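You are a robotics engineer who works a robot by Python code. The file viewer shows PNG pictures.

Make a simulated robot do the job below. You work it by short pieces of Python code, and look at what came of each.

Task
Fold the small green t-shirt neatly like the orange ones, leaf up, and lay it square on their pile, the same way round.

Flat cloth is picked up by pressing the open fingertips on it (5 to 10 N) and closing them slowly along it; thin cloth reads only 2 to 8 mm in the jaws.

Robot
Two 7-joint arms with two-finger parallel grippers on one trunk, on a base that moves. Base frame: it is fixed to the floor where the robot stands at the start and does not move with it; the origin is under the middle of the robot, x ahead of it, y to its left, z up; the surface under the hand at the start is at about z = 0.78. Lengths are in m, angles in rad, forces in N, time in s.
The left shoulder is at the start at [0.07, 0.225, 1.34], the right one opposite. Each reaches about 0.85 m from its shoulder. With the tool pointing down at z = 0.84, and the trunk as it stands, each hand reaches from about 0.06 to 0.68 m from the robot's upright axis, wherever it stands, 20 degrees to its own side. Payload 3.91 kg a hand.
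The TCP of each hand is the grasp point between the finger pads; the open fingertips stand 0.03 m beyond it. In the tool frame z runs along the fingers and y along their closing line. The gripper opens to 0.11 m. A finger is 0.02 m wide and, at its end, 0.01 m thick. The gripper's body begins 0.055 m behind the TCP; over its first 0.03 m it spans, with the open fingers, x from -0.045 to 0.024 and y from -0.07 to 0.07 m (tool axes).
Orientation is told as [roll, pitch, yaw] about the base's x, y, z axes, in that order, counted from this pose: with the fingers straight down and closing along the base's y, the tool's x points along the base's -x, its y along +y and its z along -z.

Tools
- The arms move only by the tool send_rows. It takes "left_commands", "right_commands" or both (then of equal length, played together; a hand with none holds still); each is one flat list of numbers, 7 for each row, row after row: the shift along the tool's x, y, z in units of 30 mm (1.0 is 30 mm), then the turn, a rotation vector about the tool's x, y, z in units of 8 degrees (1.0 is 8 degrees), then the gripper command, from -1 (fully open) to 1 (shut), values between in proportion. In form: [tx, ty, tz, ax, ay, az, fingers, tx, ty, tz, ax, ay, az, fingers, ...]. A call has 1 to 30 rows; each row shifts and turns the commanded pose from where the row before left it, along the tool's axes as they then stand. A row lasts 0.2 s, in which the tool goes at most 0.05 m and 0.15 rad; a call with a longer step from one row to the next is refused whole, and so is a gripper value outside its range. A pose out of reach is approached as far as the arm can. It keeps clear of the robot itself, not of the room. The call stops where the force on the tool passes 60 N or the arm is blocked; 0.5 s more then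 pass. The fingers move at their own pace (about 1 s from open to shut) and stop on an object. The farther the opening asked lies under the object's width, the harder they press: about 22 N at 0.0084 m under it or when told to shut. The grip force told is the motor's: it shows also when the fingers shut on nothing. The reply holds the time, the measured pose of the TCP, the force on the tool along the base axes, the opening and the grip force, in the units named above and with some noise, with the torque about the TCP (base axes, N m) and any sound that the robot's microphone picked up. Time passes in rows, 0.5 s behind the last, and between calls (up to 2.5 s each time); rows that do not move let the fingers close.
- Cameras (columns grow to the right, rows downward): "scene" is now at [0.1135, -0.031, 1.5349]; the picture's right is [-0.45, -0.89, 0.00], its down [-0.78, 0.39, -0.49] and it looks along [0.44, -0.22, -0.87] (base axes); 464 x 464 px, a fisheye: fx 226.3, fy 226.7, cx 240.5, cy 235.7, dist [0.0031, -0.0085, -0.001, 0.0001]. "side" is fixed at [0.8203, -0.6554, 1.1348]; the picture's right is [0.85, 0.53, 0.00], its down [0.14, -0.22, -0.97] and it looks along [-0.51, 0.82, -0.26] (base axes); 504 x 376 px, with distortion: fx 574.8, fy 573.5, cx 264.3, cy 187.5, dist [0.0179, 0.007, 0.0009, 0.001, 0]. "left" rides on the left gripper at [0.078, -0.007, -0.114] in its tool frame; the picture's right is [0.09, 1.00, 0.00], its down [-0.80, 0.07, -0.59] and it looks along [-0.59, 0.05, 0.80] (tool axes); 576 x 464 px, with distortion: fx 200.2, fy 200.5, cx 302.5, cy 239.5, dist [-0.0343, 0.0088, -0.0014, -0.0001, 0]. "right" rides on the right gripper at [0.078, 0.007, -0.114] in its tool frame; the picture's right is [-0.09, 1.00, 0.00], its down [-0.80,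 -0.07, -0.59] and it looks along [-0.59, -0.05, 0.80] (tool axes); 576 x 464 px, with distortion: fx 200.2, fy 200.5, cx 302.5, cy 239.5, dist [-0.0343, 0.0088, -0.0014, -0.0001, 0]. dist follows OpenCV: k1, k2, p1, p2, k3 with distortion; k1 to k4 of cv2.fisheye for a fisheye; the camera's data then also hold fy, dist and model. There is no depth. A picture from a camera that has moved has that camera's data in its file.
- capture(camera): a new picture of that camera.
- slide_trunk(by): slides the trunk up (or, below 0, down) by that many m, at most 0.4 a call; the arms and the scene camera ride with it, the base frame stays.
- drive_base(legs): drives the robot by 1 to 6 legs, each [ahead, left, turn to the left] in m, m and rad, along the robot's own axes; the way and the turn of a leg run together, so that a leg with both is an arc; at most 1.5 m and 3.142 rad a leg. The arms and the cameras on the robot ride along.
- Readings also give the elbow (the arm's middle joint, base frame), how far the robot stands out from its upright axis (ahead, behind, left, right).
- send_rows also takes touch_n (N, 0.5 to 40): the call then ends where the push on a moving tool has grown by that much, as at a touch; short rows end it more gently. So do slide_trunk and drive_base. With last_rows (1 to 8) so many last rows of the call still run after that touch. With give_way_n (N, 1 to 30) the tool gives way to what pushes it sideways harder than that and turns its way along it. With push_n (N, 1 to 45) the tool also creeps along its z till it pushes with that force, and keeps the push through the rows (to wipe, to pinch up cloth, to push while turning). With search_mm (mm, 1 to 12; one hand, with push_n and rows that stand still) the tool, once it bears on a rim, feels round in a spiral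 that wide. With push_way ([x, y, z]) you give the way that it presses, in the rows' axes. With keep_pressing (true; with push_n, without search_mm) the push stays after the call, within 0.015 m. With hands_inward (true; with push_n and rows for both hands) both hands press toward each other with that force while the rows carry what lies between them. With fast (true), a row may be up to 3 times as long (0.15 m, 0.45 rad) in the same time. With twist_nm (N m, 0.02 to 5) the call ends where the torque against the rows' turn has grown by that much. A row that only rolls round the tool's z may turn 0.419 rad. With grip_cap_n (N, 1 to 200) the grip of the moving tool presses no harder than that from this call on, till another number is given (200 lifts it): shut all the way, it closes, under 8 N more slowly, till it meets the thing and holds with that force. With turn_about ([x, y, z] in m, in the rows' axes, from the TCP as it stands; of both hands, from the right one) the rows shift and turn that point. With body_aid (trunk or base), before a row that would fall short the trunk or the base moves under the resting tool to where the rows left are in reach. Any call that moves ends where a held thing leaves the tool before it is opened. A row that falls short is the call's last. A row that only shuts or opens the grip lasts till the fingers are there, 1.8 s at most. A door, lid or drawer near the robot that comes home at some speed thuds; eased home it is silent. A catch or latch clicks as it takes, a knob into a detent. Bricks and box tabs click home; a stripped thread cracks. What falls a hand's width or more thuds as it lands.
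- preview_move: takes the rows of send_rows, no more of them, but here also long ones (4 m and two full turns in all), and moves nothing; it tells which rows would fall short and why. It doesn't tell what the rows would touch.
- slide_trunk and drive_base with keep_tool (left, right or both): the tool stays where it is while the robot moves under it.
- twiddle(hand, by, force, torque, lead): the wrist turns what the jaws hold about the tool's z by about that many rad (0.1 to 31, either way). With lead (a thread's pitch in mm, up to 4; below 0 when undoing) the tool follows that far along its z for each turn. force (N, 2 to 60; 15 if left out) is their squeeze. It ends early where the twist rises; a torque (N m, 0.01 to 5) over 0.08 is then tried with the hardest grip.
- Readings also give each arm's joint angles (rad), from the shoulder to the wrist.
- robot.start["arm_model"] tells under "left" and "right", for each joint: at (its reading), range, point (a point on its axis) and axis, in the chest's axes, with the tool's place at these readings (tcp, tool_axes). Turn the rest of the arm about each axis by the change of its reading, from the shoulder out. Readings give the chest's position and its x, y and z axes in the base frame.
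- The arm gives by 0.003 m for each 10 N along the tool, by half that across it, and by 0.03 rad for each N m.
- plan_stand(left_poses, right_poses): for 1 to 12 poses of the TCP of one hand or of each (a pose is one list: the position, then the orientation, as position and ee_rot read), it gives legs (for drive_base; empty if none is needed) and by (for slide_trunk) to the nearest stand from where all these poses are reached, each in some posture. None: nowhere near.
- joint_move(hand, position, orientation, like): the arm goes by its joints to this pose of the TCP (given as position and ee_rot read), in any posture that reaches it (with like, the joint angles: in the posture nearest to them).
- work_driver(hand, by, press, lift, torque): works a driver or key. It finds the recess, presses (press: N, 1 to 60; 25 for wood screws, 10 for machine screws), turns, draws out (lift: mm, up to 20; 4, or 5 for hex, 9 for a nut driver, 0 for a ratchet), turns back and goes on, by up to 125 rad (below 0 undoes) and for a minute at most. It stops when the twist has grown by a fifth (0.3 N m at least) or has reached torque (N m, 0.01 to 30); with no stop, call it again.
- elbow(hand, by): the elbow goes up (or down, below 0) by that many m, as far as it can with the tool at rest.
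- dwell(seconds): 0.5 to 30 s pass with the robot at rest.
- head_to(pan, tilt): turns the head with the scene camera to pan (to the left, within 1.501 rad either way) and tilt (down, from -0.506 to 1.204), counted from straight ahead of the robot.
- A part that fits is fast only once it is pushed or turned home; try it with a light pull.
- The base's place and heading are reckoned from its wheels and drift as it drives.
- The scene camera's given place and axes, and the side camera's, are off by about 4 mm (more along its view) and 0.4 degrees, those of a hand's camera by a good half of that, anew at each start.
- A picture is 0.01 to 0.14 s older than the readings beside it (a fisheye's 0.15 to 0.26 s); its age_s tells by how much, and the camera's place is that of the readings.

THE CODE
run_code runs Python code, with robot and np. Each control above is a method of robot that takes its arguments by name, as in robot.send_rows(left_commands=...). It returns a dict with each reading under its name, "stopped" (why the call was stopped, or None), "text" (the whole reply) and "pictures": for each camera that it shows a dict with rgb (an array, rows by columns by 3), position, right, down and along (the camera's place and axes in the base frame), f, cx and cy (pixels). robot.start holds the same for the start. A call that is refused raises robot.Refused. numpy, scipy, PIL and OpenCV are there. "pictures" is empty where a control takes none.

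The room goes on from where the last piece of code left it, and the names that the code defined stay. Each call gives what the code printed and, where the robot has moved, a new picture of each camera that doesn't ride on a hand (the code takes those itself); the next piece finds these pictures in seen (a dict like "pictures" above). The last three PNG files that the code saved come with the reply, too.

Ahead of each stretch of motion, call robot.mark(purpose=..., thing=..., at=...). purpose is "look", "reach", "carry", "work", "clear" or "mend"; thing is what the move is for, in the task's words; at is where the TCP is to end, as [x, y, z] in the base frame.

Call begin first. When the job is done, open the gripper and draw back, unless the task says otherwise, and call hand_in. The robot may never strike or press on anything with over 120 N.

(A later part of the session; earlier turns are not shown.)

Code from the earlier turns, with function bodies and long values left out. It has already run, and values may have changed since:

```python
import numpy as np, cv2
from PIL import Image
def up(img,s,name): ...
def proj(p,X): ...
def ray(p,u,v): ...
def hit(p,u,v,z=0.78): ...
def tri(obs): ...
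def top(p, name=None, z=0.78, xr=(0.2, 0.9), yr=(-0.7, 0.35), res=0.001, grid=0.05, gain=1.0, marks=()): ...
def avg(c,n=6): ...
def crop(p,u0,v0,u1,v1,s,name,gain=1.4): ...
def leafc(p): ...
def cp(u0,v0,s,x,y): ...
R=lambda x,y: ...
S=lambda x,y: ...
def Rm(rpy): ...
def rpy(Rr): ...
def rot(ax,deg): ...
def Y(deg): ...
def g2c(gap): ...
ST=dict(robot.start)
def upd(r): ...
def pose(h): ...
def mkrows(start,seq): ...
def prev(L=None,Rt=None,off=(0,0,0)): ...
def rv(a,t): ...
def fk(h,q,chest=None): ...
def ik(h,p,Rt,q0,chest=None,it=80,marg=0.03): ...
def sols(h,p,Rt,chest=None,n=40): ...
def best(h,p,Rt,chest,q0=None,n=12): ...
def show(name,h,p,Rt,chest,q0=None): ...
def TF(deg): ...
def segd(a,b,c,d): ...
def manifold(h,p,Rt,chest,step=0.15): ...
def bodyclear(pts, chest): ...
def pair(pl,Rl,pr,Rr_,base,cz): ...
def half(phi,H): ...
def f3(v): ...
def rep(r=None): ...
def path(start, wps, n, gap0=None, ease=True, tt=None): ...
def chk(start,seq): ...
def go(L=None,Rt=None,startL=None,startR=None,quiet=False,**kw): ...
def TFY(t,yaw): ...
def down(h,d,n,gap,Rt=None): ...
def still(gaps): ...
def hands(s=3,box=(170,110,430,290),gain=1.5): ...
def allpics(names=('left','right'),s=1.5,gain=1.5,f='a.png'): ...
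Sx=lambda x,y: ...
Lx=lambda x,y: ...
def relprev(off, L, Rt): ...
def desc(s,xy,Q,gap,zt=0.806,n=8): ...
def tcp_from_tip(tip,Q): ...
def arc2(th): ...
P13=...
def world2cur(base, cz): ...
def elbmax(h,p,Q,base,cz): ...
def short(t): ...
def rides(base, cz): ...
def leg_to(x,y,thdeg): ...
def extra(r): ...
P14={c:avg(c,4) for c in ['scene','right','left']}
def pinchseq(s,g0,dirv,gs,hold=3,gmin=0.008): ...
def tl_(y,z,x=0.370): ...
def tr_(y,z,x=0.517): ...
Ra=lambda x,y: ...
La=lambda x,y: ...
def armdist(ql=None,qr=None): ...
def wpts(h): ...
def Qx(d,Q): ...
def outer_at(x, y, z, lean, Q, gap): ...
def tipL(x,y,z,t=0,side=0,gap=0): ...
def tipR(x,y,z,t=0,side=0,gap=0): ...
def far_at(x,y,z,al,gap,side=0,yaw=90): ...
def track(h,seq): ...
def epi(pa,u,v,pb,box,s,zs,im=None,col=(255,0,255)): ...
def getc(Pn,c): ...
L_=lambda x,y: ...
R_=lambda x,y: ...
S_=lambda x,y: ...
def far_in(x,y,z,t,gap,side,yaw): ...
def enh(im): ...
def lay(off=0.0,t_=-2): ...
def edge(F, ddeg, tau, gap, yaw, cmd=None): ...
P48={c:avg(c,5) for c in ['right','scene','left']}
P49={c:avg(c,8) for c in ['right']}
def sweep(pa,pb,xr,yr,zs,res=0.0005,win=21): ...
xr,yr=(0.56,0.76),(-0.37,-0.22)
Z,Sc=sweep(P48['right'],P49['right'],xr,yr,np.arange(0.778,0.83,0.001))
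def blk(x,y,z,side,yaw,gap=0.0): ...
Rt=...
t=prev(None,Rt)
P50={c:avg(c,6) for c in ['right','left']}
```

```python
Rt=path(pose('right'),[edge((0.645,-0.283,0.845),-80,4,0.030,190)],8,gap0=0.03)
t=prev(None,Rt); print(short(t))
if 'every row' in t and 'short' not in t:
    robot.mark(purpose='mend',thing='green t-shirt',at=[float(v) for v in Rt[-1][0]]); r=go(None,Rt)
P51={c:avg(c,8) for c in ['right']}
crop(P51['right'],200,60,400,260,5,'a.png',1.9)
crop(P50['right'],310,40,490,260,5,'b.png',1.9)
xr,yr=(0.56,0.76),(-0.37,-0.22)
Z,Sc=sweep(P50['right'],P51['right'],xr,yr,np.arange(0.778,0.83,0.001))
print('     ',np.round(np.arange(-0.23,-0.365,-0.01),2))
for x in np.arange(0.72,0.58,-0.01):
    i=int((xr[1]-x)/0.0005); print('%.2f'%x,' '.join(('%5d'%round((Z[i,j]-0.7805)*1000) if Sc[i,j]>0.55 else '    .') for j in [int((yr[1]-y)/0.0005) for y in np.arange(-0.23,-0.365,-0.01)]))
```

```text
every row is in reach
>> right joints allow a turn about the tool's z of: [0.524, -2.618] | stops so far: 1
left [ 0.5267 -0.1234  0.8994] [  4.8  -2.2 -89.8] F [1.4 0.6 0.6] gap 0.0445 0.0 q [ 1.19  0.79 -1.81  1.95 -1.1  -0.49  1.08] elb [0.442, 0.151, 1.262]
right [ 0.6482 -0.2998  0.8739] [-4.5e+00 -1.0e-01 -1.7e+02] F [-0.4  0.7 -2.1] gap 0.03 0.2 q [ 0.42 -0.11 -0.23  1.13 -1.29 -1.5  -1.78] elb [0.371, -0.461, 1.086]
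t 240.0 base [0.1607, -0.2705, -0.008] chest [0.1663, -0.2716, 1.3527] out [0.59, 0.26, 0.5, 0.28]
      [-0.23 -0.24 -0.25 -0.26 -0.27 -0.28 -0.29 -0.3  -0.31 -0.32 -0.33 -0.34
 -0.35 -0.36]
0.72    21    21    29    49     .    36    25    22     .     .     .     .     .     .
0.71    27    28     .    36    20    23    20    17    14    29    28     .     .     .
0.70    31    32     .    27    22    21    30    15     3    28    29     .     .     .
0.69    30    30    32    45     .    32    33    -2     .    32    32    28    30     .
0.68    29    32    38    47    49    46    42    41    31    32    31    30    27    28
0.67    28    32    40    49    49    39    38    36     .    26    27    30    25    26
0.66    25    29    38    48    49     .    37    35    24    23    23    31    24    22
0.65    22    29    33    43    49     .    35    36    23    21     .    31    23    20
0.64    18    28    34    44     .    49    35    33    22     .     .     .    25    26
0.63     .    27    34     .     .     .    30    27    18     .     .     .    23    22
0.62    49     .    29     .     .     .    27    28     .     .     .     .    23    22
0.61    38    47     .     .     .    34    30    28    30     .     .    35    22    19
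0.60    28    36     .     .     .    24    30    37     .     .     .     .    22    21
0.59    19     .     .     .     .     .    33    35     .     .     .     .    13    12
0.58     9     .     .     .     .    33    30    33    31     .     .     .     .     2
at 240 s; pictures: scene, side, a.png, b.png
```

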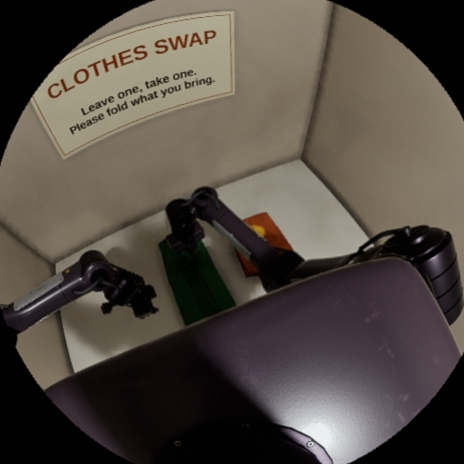

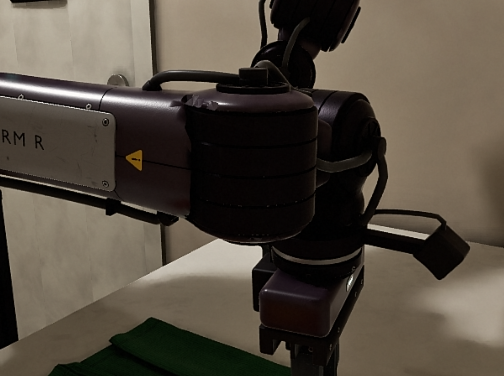

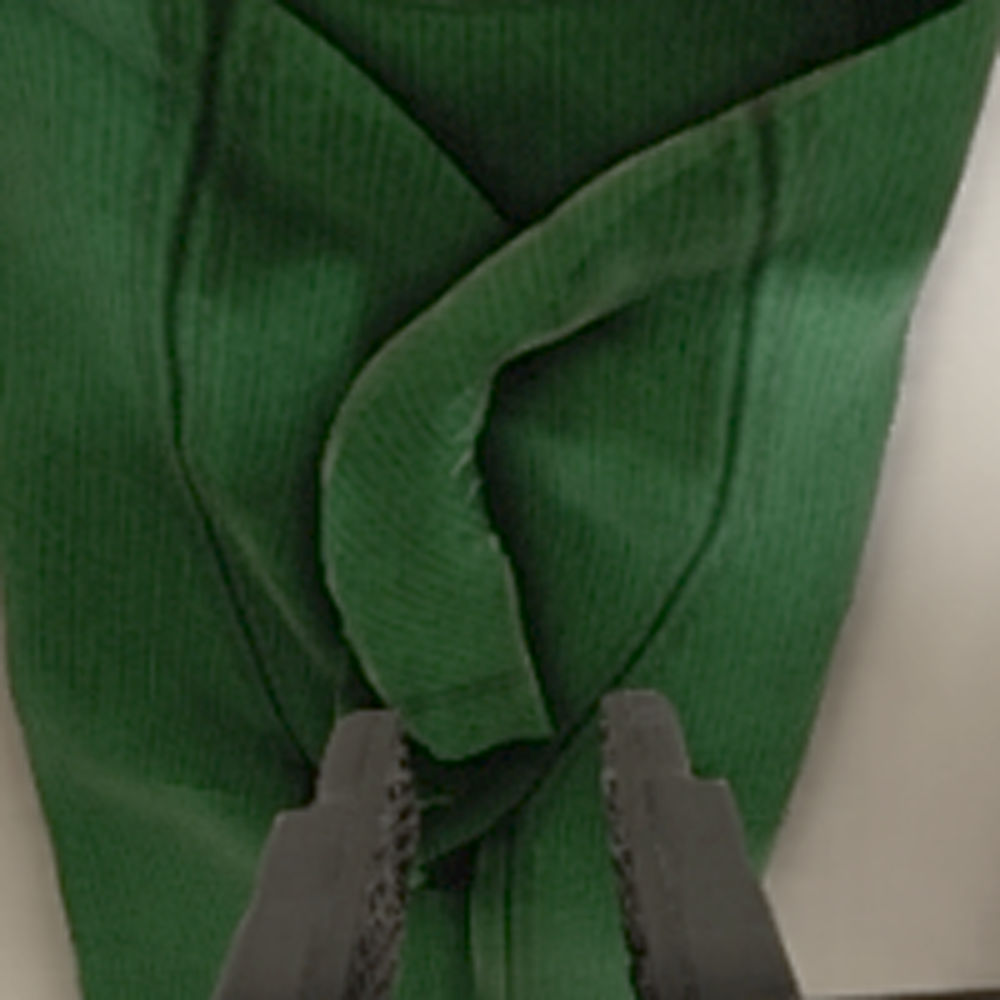

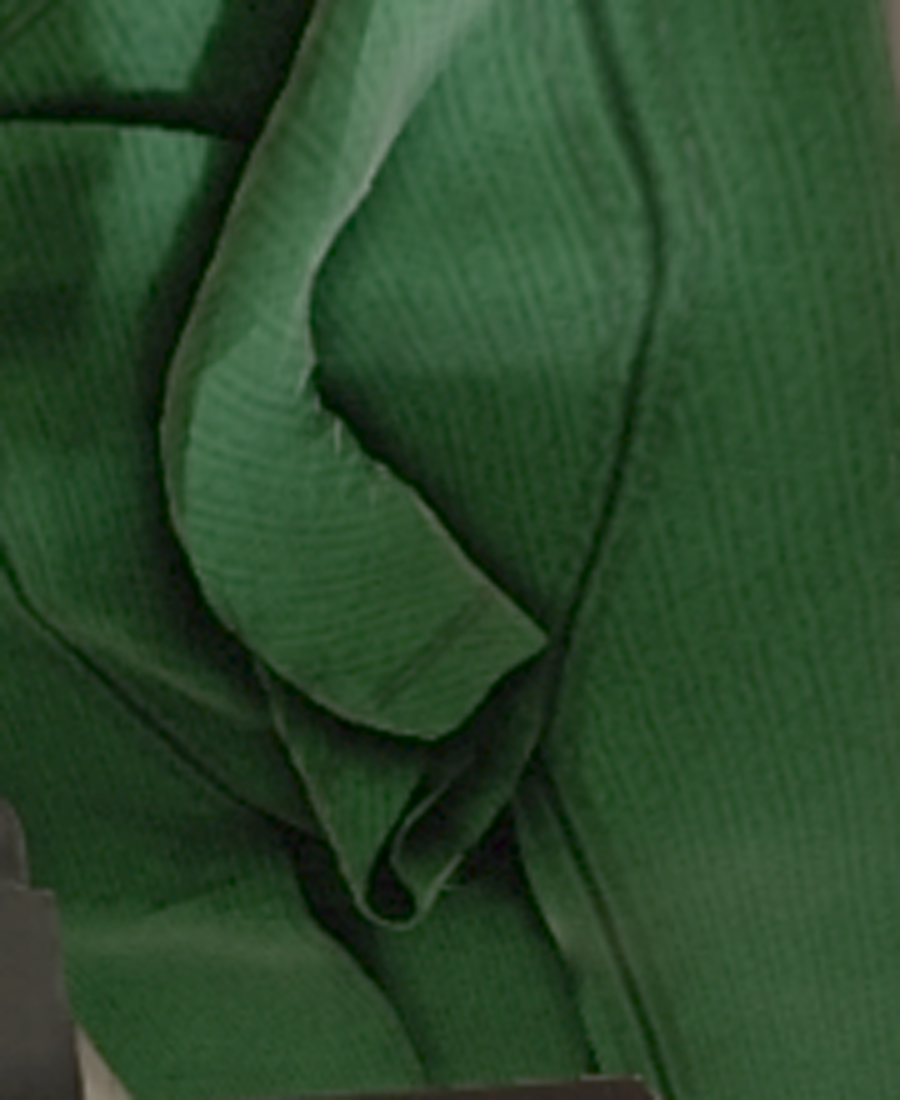

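```python
print(tri([(P51['right'],)+cp(200,60,5,550,737),(P50['right'],)+cp(310,40,5,547,640)]))
Rt=path(pose('right'),[blk(0.644,-0.320,0.832,3,186),blk(0.643,-0.324,0.8005,2,183)],6,gap0=0.0)
Rt+=path(Rt[-1][:2],[blk(0.643,-0.285,0.8005,2,180),blk(0.648,-0.245,0.803,4,174),blk(0.654,-0.205,0.803,7,168),blk(0.652,-0.200,0.838,8,165)],17)
t=prev(None,Rt); print(short(t)); print(min(armdist(None,q) for q,e in track('right',Rt)))
if 'every row' in t and 'short' not in t:
    robot.mark(purpose='mend',thing='green t-shirt',at=[float(v) for v in Rt[-1][0]]); r=go(None,Rt)
P52={c:avg(c,6) for c in ['right','left']}
crop(P52['right'],140,0,540,280,3,'a.png',1.9)
top(P52['right'],'c.png',0.795,(0.50,0.80),(-0.42,-0.14),0.0003,0.02,1.9)
```

```text
(array([ 0.63696231, -0.30230045,  0.81380707]), [array([ 0.2, -0.9]), array([0.3, 1.1])])
every row is in reach
0.152
>> right joints allow a turn about the tool's z of: [0.0, -3.316] | stops so far: 1
left [ 0.5266 -0.1232  0.8992] [  4.8  -2.2 -89.8] F [1.9 0.7 0.4] gap 0.0445 0.1 q [ 1.19  0.79 -1.81  1.95 -1.1  -0.49  1.08] elb [0.442, 0.151, 1.262]
right [ 0.6519 -0.2044  0.8671] [ -7.3  -1.7 165.1] F [ 0.2  0.2 -3.1] gap 0.0 17.5 q [ 0.51 -0.18 -0.48  0.97 -0.98 -1.32 -1.4 ] elb [0.392, -0.437, 1.102]
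t 245.0 base [0.1607, -0.2705, -0.008] chest [0.1663, -0.2712, 1.3521] out [0.59, 0.26, 0.5, 0.29]
at 245 s; pictures: scene, side, a.png, c.png
```

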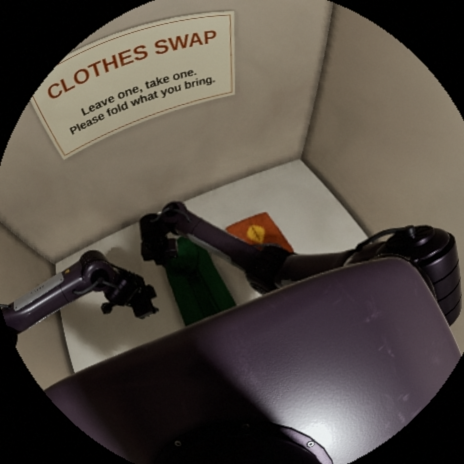

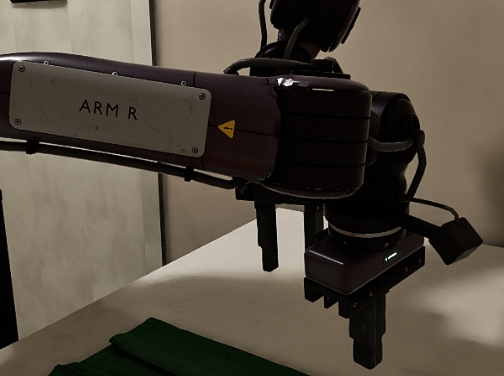

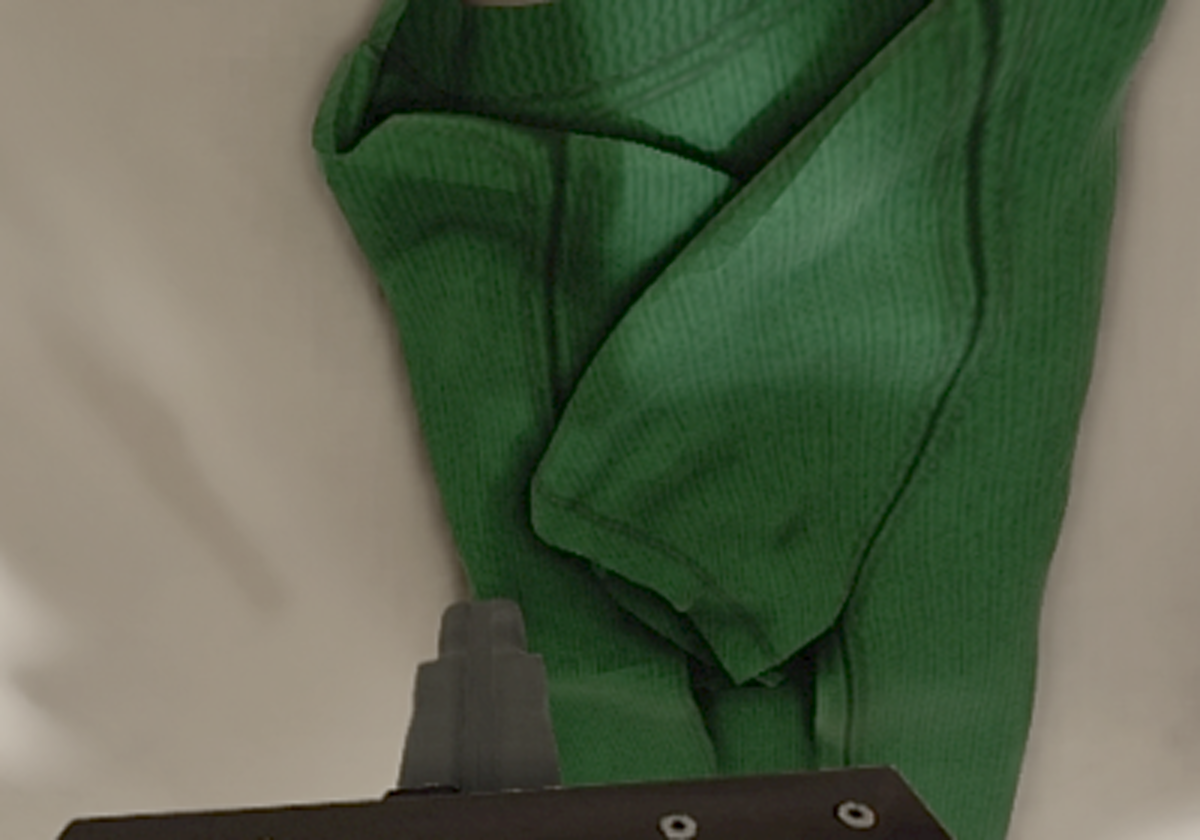

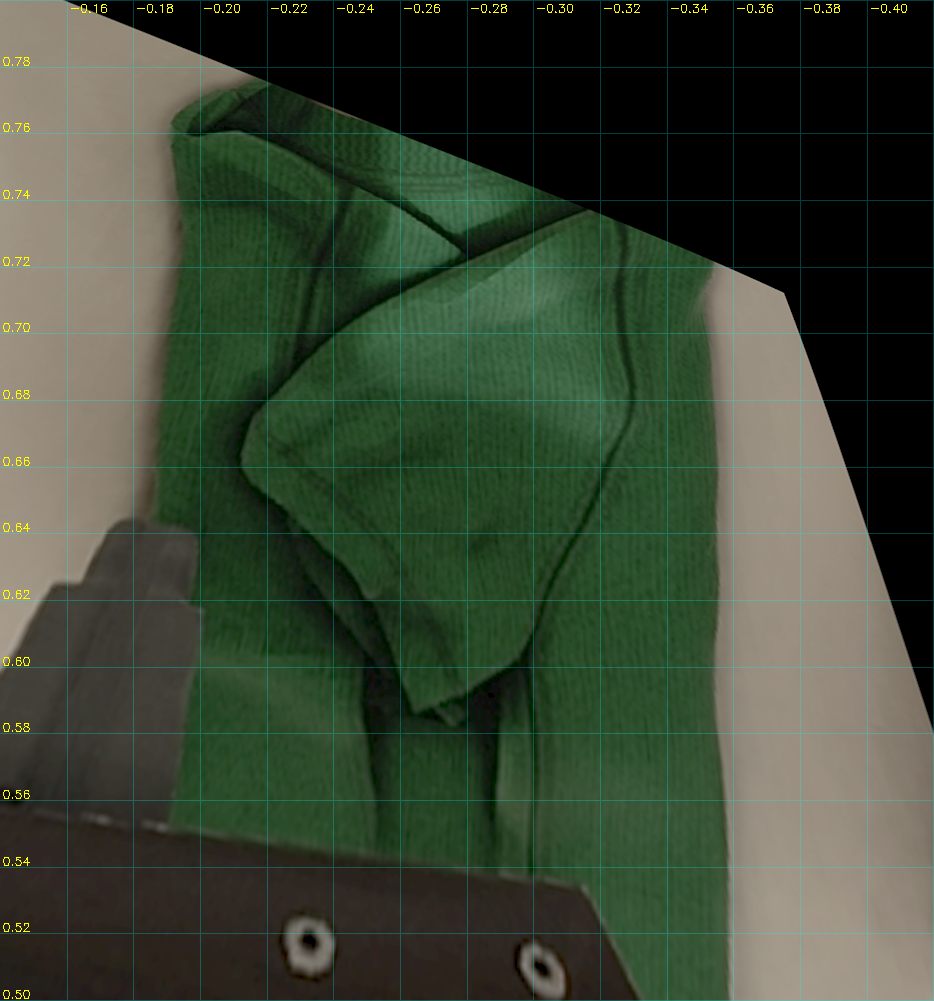

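```python
print(P13['scene']['position'] if 'scene' in P13 else None,P14['scene']['position'],seen['scene']['position'],ST['robot x, y, heading'])
p=P14['left']; print(p['position'])
for z in (0.2,0.3,0.4):
    print(z,[hit(p,u,v,z).round(3) for u,v in ((155,126),(155,178),(100,126),(242,150),(70,120),(110,60),(165,217))])
crop(P14['left'],0,40,280,290,4,'a.png',2.2)
for bx in (0.16,0.10,0.06,0.02):
    off=(bx-0.1607,0,0)
    L=path((pose('left')[0]+off,pose('left')[1]),[edge((0.355,-0.205,0.787),180,10,0.04,-90)],12); 
    Rt=path((pose('right')[0]+off,pose('right')[1]),[tipR(0.56+off[0],-0.34,0.87,5,2,0.04),edge((0.355,-0.345,0.787),180,10,0.04,90)],12)
    print(bx,short(prev(L,Rt,off)), fk('left',track('left',[(a-np.array(off),b,c) for a,b,c in L])[-1][0])[2][3].round(3))
```

```text
[ 0.1122 -0.1862  1.4255] [ 0.0878 -0.2083  1.5049] [ 0.2766 -0.3013  1.5451] [0.1607, -0.2705, -0.008]
[0.159  0.1241 1.0582]
0.2 [array([-0.082, -0.179,  0.2  ]), array([-0.033, -0.368,  0.2  ]), array([-0.223, -0.277,  0.2  ]), array([ 0.2  , -0.085,  0.2  ]), array([-0.296, -0.308,  0.2  ]), array([-0.227, -0.073,  0.2  ]), array([ 0.048, -0.527,  0.2  ])]
0.3 [array([-0.053, -0.144,  0.3  ]), array([-0.01, -0.31,  0.3 ]), array([-0.178, -0.231,  0.3  ]), array([ 0.195, -0.061,  0.3  ]), array([-0.243, -0.258,  0.3  ]), array([-0.182, -0.05 ,  0.3  ]), array([ 0.061, -0.451,  0.3  ])]
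0.4 [array([-0.025, -0.109,  0.4  ]), array([ 0.012, -0.253,  0.4  ]), array([-0.134, -0.184,  0.4  ]), array([ 0.19 , -0.037,  0.4  ]), array([-0.19 , -0.208,  0.4  ]), array([-0.137, -0.027,  0.4  ]), array([ 0.074, -0.375,  0.4  ])]
0.16 every row is in reach [0.426 0.067 1.148]
0.1 every row is in reach [0.442 0.072 1.169]
0.06 every row is in reach [0.451 0.074 1.18 ]
0.02 every row is in reach [0.459 0.072 1.19 ]
at 245 s; pictures: scene, side, a.png
```

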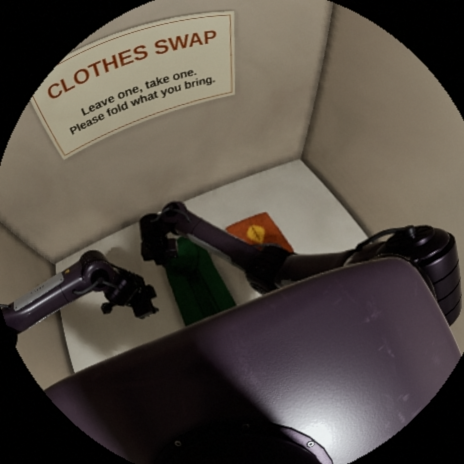

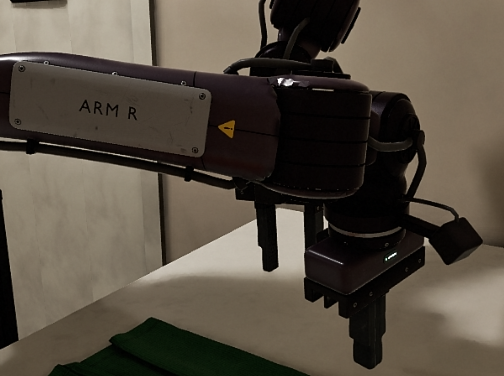

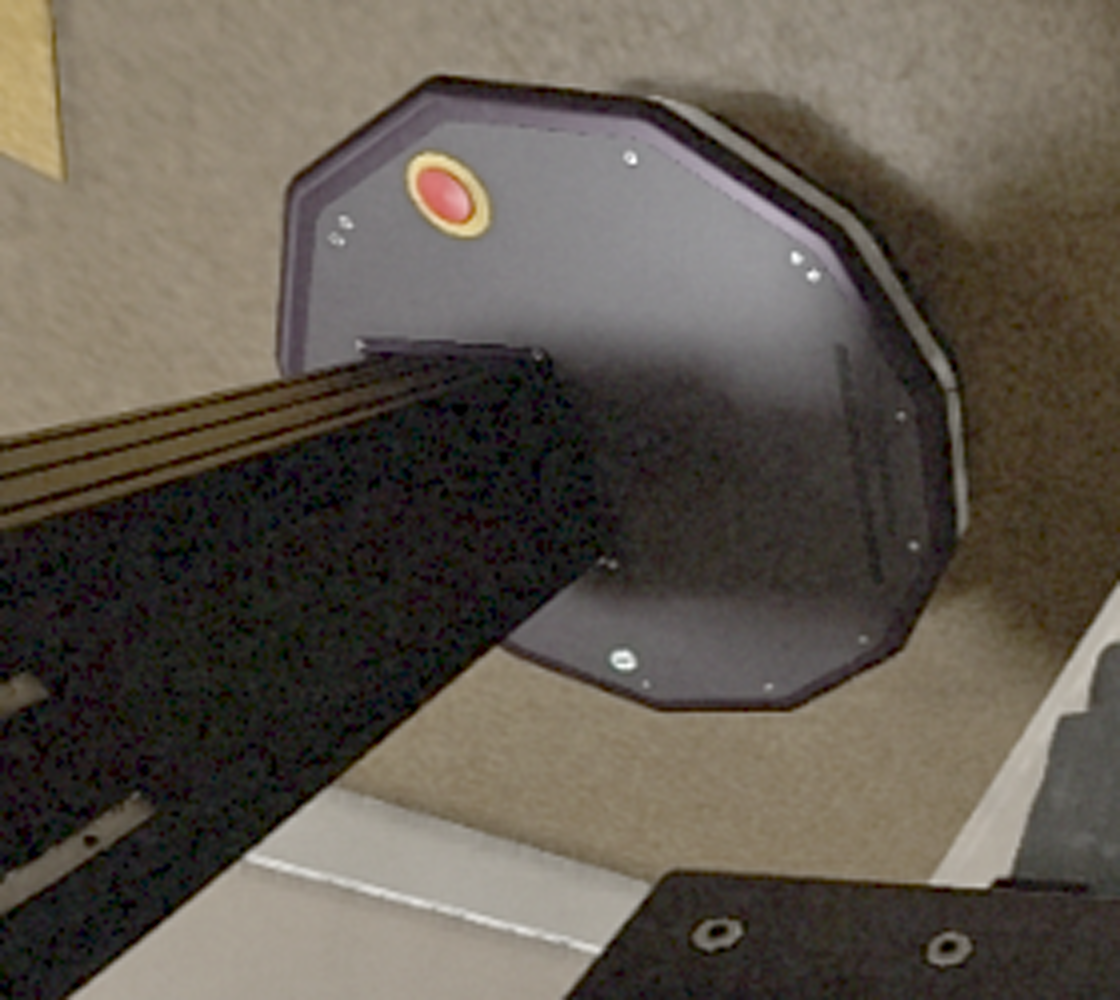

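```python
def EL(x,y,z,t,gap,side=-5,cmd=None):
    a=far_in(x,y,z,t,gap,side,-90); return a[0],a[1],(gap if cmd is None else cmd)
def ER(x,y,z,t,gap,side=5,cmd=None):
    a=far_in(x,y,z,t,gap,side,90); return a[0],a[1],(gap if cmd is None else cmd)
L=path(pose('left'),[EL(0.46,-0.15,0.86,6,0.042),EL(0.358,-0.213,0.822,8,0.042)],16,gap0=0.045)
Q=rot([1,0,0],6)@TFY(5,130)
Rt=path(pose('right'),[(tcp_from_tip([0.55,-0.315,0.85],Q),Q,0.03),ER(0.358,-0.335,0.822,8,0.042)],16,gap0=0.0)
print(chk(pose('left'),L),chk(pose('right'),Rt)); print(short(prev(L,Rt)))
tl,tr=track('left',L),track('right',Rt); print([float(armdist(a[0],b[0])) for a,b in zip(tl,tr)])
print(tl[-1][0].round(2),fk('left',tl[-1][0])[2].round(3)[[3,5]]); print(tr[-1][0].round(2),fk('right',tr[-1][0])[2].round(3)[[3,5]])
L2=[L[5],L[10],L[-1],EL(0.358,-0.213,0.786,14,0.004),EL(0.32,-0.213,0.79,14,0.004)]; R2=[Rt[5],Rt[10],Rt[-1],ER(0.358,-0.335,0.786,14,0.004),ER(0.32,-0.335,0.79,14,0.004)]
wp=[(0.365,0.835,14),(0.435,0.905,14),(0.52,0.96,10),(0.61,0.89,4),(0.70,0.81,0)]
L2+=path(L2[-1][:2],[tipL(x,-0.213,z,t,-5) for x,z,t in wp],20); R2+=path(R2[-1][:2],[tipR(x,-0.335,z,t,5) for x,z,t in wp],20)
print(short(prev(L2,R2)))
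```

```text
(np.float64(0.016873209736079874), np.float64(0.008737841097103863)) (np.float64(0.031348164412499296), np.float64(0.10133089398800749))
every row is in reach
[0.156, 0.166, 0.18, 0.192, 0.2, 0.205, 0.204, 0.199, 0.192, 0.183, 0.173, 0.162, 0.15, 0.138, 0.13, 0.127]
[ 0.83  0.54 -1.99  2.1  -0.95 -1.07  1.34] [[ 0.426  0.092  1.165]
 [ 0.306 -0.193  1.036]]
[-0.07  0.78 -1.25  2.15 -0.14 -1.26 -0.08] [[ 0.225 -0.692  1.123]
 [ 0.307 -0.353  1.036]]
every row is in reach
at 245 s; pictures: scene, side
```

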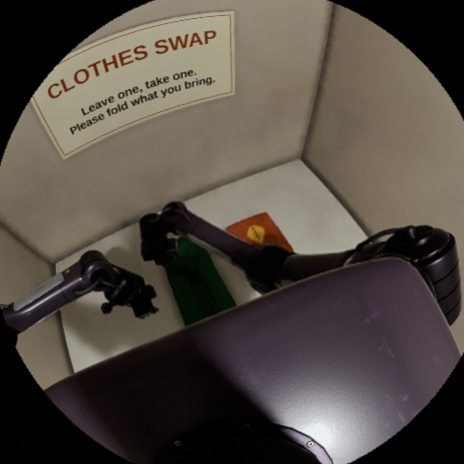

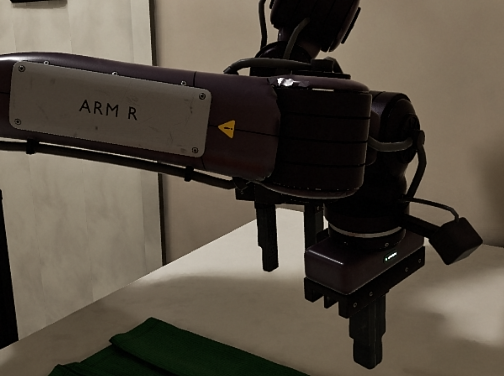

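```python
robot.mark(purpose='reach',thing='green t-shirt',at=[float(v) for v in Rt[-1][0]])
r=go(L,Rt); print(armdist())
P53={c:avg(c,5) for c in ['right','left']}
Image.fromarray(np.vstack([crop(P53['left'],160,100,576,290,3,None,1.9),crop(P53['right'],0,100,416,290,3,None,1.9)])).save('a.png')
a=top(P53['left'],None,0.785,(0.28,0.60),(-0.30,-0.15),0.0004,0.02,2.0)
b=top(P53['right'],None,0.785,(0.28,0.60),(-0.40,-0.25),0.0004,0.02,2.0)
Image.fromarray(np.hstack([a,b])).save('b.png')
top(avg('scene',6),'c.png',0.79,(0.42,0.82),(-0.66,-0.12),0.0005,0.02,1.8)
```

```text
>> left joints allow a turn about the tool's z of: [5.061, -5.061] | right joints allow a turn about the tool's z of: [4.014, -4.887] | stops so far: 1
left [ 0.3329 -0.2115  0.8491] [  7.7  -5.1 -90. ] F [1.7 1.  0.8] gap 0.0417 0.1 q [ 0.83  0.54 -1.99  2.1  -0.93 -1.06  1.31] elb [0.426, 0.091, 1.164]
right [ 0.3326 -0.3365  0.8486] [-7.9 -4.9 89.8] F [ 0.5 -0.8 -0.9] gap 0.0414 0.1 q [-0.05  0.77 -1.28  2.14 -0.12 -1.27 -0.08] elb [0.227, -0.693, 1.121]
t 248.6 base [0.1607, -0.2705, -0.008] chest [0.1648, -0.2725, 1.3516] out [0.34, 0.26, 0.44, 0.49]
0.125
at 249 s; pictures: scene, side, a.png, b.png, c.png
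```

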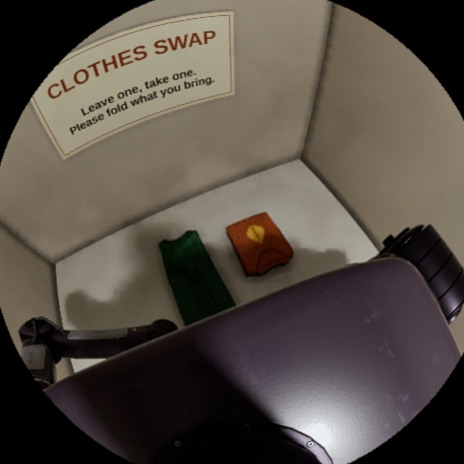

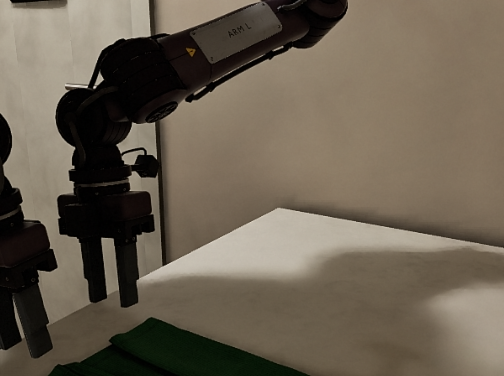

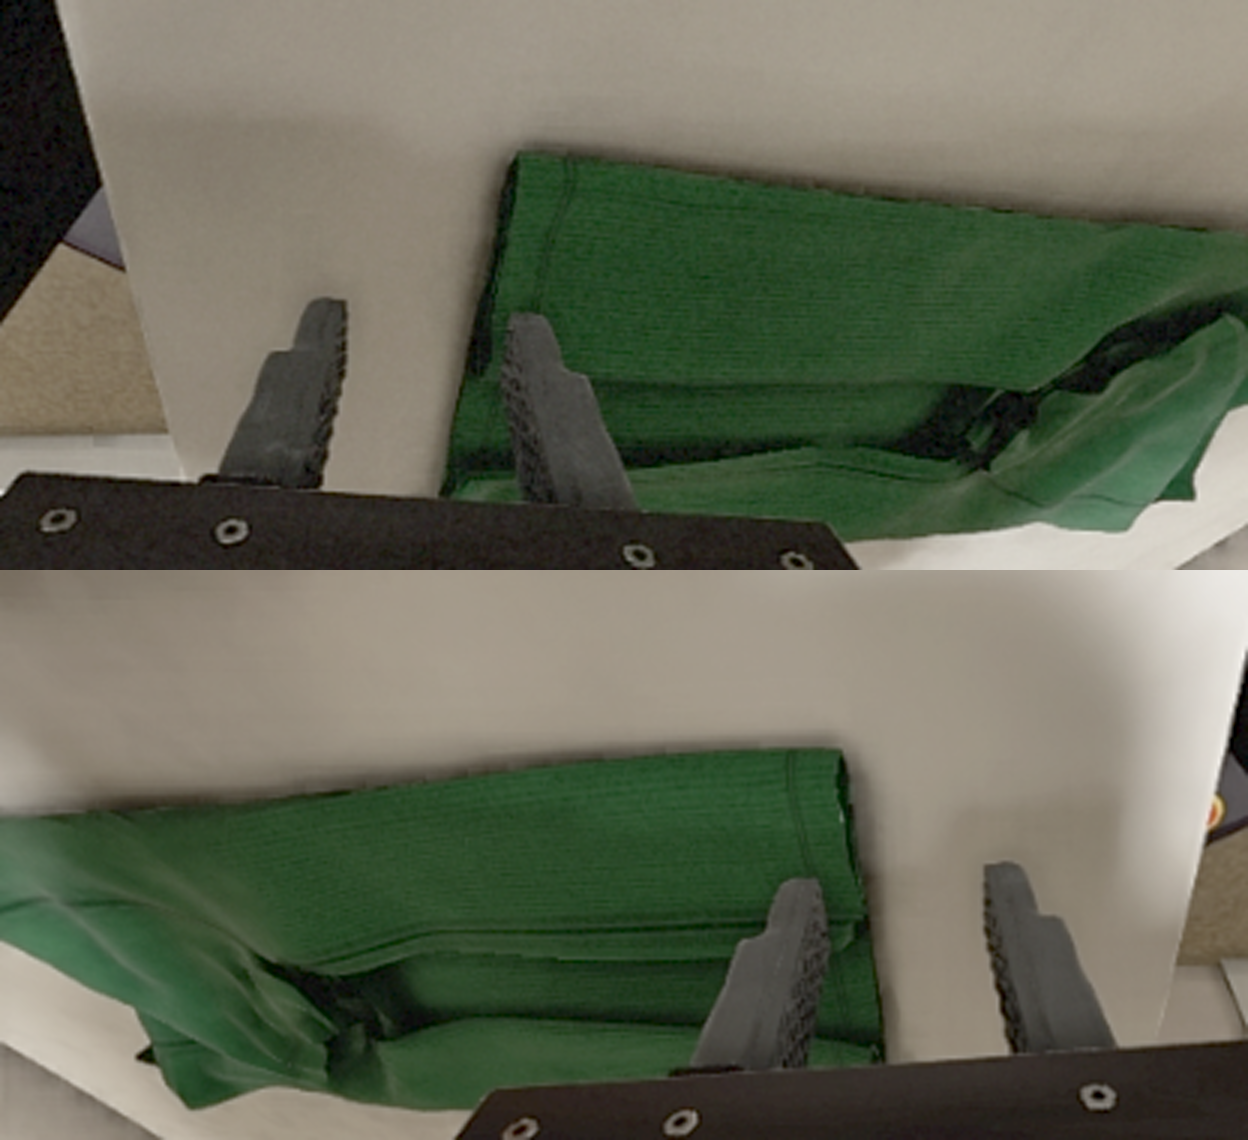

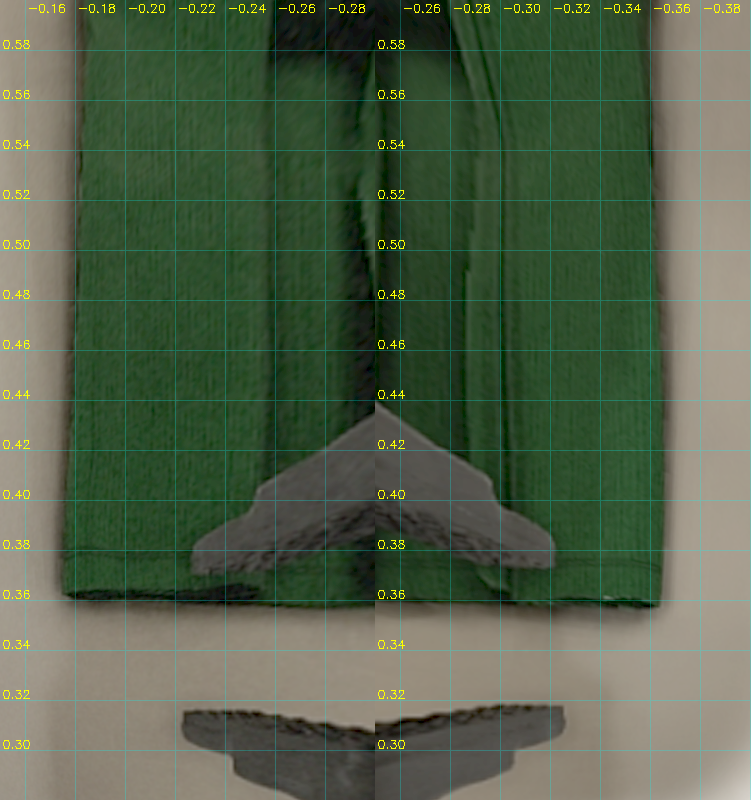

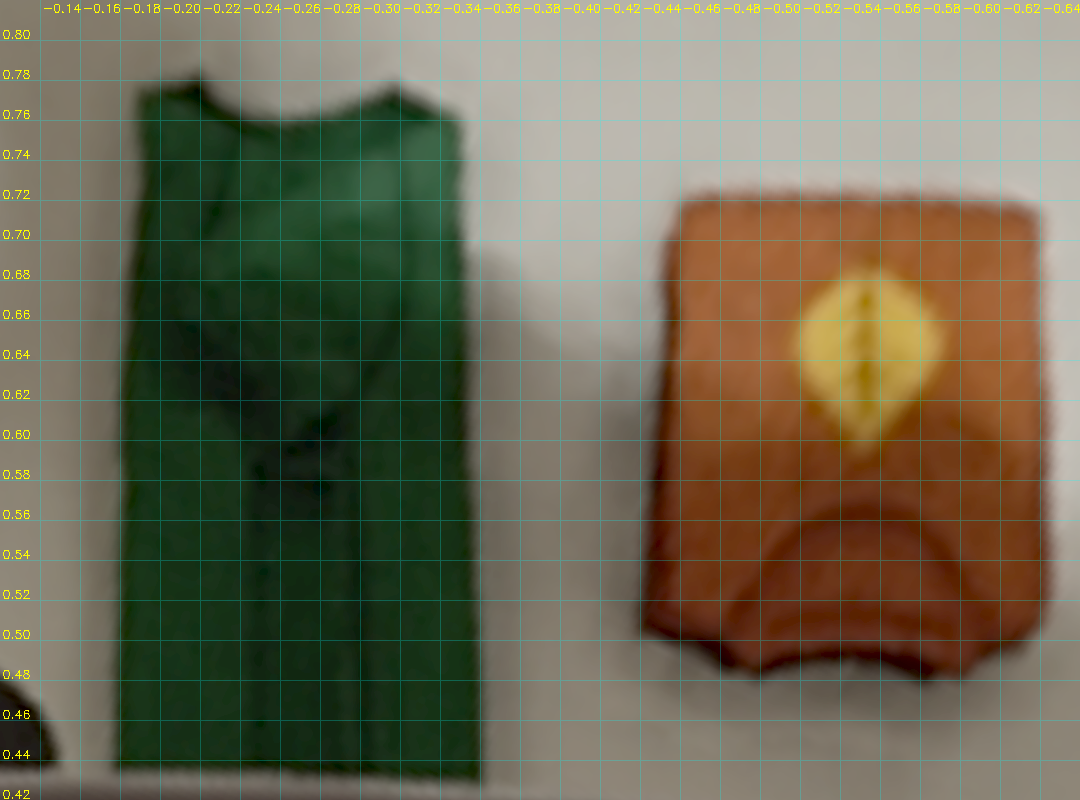

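```python
L=path(pose('left'),[EL(0.378,-0.209,0.800,6,0.042,-3),EL(0.384,-0.208,0.7842,5,0.042,-3)],6); Rt=path(pose('right'),[ER(0.377,-0.332,0.800,6,0.042,3),ER(0.383,-0.331,0.7842,5,0.042,3)],6)
gs=[0.042,0.035,0.028,0.021,0.014,0,0,0,0]; ts=[5,5.5,6,7,8,9,9,9,9]
for i,(g,t_) in enumerate(zip(gs,ts)):
    gl=max(0.005,([0.042]+gs)[i]*0.5+g*0.5)
    L.append(EL(0.384,-0.208,0.7842,t_,gl,-3,cmd=g)); Rt.append(ER(0.383,-0.331,0.7842,t_,gl,3,cmd=g))
t=prev(L,Rt); print(short(t))
if 'every row' in t and 'short' not in t:
    robot.mark(purpose='reach',thing='green t-shirt',at=[float(v) for v in Rt[-1][0]]); r=go(L,Rt); print(armdist())
P54={c:avg(c,5) for c in ['right','left']}
Image.fromarray(np.vstack([crop(P54['left'],220,130,420,280,5,None,2.0),crop(P54['right'],180,130,380,280,5,None,2.0)])).save('a.png')
```

```text
every row is in reach
>> left joints allow a turn about the tool's z of: [4.712, -4.887] | right joints allow a turn about the tool's z of: [3.491, -4.712] | stops so far: 1
left [ 0.3767 -0.206   0.8141] [  9.2  -3.1 -90.1] F [ 0.1 -0.9  2.8] gap 0.0048 5.2 q [ 0.88  0.52 -2.03  1.95 -0.8  -0.97  1.18] elb [0.436, 0.086, 1.171]
right [ 0.3757 -0.3322  0.8144] [-8.9 -3.2 89.8] F [-1.8 -0.2 -1.2] gap 0.0045 4.8 q [-0.06  0.65 -1.15  1.98 -0.2  -1.24 -0.14] elb [0.225, -0.666, 1.101]
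t 251.6 base [0.1607, -0.2705, -0.008] chest [0.1646, -0.2724, 1.3517] out [0.35, 0.26, 0.43, 0.47]
0.125
at 252 s; pictures: scene, side, a.png
```

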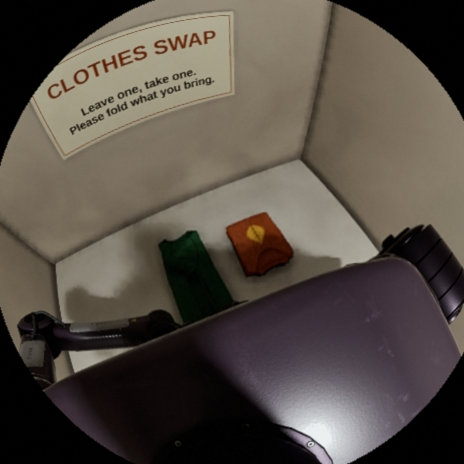

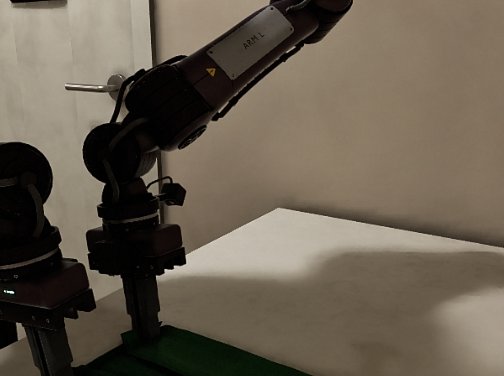

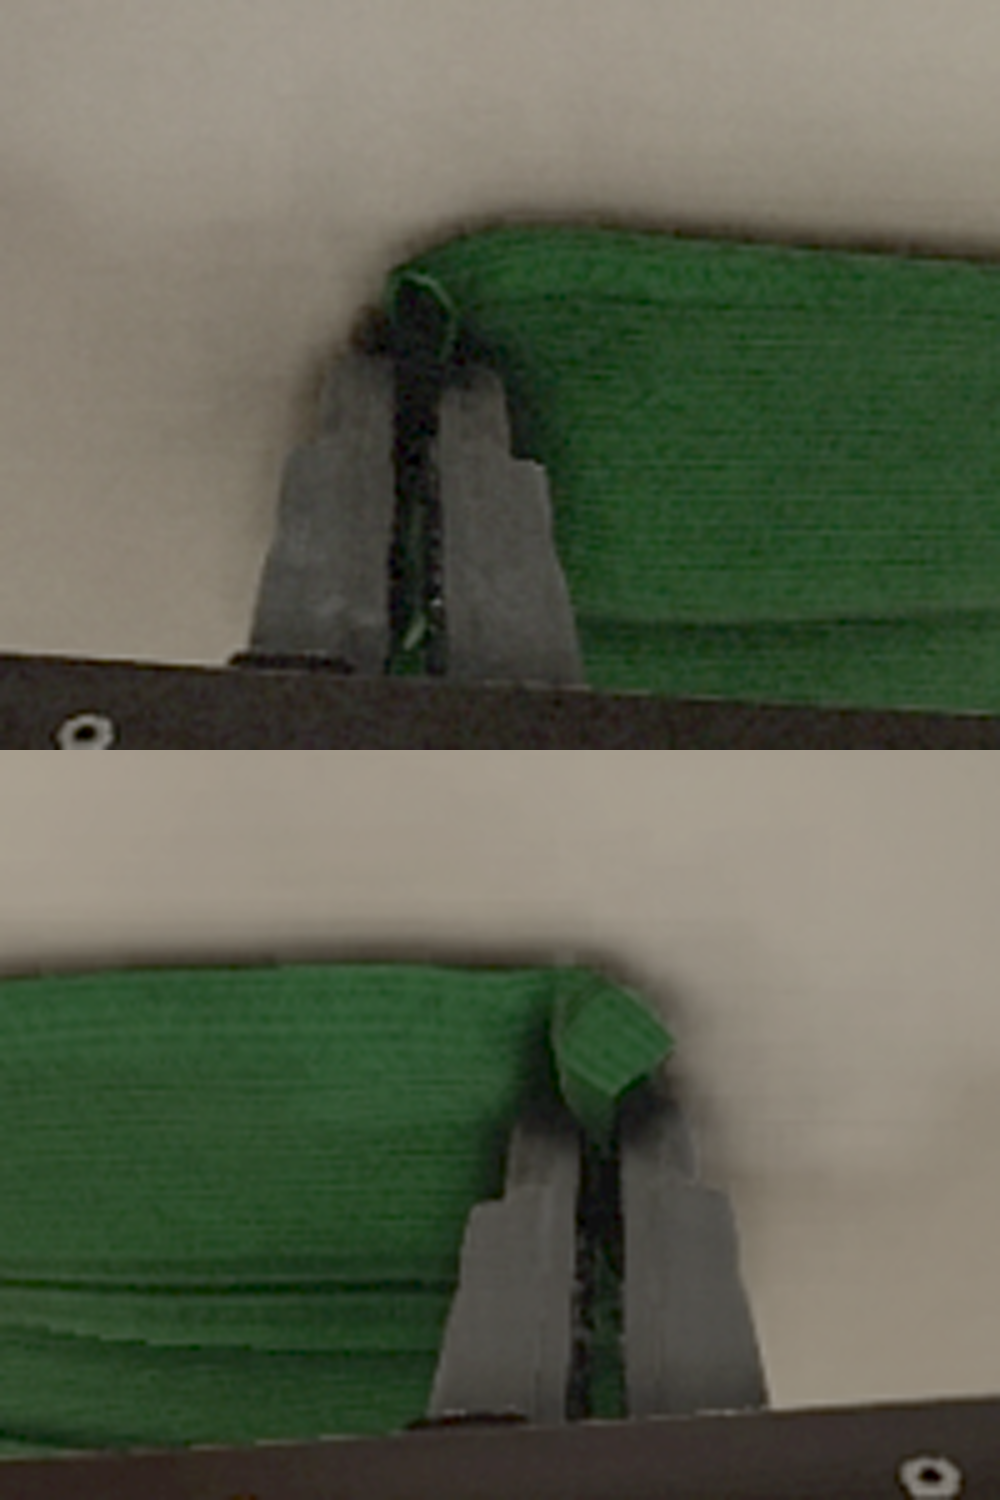

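```python
wa=[(0.360,0.792,9),(0.328,0.797,9)]
wb=[(0.370,0.845,12),(0.440,0.905,12),(0.520,0.943,9),(0.620,0.868,3)]
L=path(pose('left'),[tipL(x,-0.208,z,t,-3) for x,z,t in wa],6); Rt=path(pose('right'),[tipR(x,-0.332,z,t,3) for x,z,t in wa],6)
L+=path(L[-1][:2],[tipL(x,-0.209-0.001*i,z,t,-3) for i,(x,z,t) in enumerate(wb)],22); Rt+=path(Rt[-1][:2],[tipR(x,-0.333-0.001*i,z,t,3) for i,(x,z,t) in enumerate(wb)],22)
t=prev(L,Rt); print(short(t))
tl,tr=track('left',L),track('right',Rt); print(min(armdist(a[0],b[0]) for a,b in zip(tl,tr)), max(fk('left',a[0])[2][3][1] for a in tl))
if 'every row' in t and 'short' not in t:
    robot.mark(purpose='work',thing='green t-shirt',at=[0.69,-0.336,0.84]); r=go(L,Rt); print(armdist())
P55={c:avg(c,5) for c in ['right','left','scene']}
Image.fromarray(np.vstack([crop(P55['left'],140,110,480,280,4,None,1.9),crop(P55['right'],120,110,460,280,4,None,1.9)])).save('a.png')
a=top(P55['left'],None,0.795,(0.46,0.76),(-0.30,-0.15),0.0004,0.02,2.0)
b=top(P55['right'],None,0.795,(0.46,0.76),(-0.40,-0.25),0.0004,0.02,2.0)
c=top(P55['scene'],None,0.795,(0.46,0.76),(-0.40,-0.15),0.0004,0.02,2.0)
Image.fromarray(np.hstack([a,b,c])).save('b.png')
```

```text
every row is in reach
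0.127 0.09317675955111648
>> left joints allow a turn about the tool's z of: [4.538, -2.094] | right joints allow a turn about the tool's z of: [1.047, -1.92] | stops so far: 1
left [ 0.6189 -0.2103  0.8975] [  3.   -2.5 -89.6] F [ 1.2 -1.4  0.2] gap 0.0045 4.1 q [ 1.36  0.37 -1.92  1.52 -1.07 -0.21  1.14] elb [0.513, 0.044, 1.283]
right [ 0.6185 -0.3372  0.8974] [-3.1 -3.1 90.1] F [-0.8 -1.1 -0.5] gap 0.0042 4.6 q [ 0.06 -0.07 -0.31  1.64 -0.2  -1.65 -1.06] elb [0.27, -0.47, 1.053]
t 257.7 base [0.1607, -0.2705, -0.008] chest [0.1663, -0.2721, 1.3519] out [0.51, 0.26, 0.39, 0.28]
0.128
at 258 s; pictures: scene, side, a.png, b.png
```

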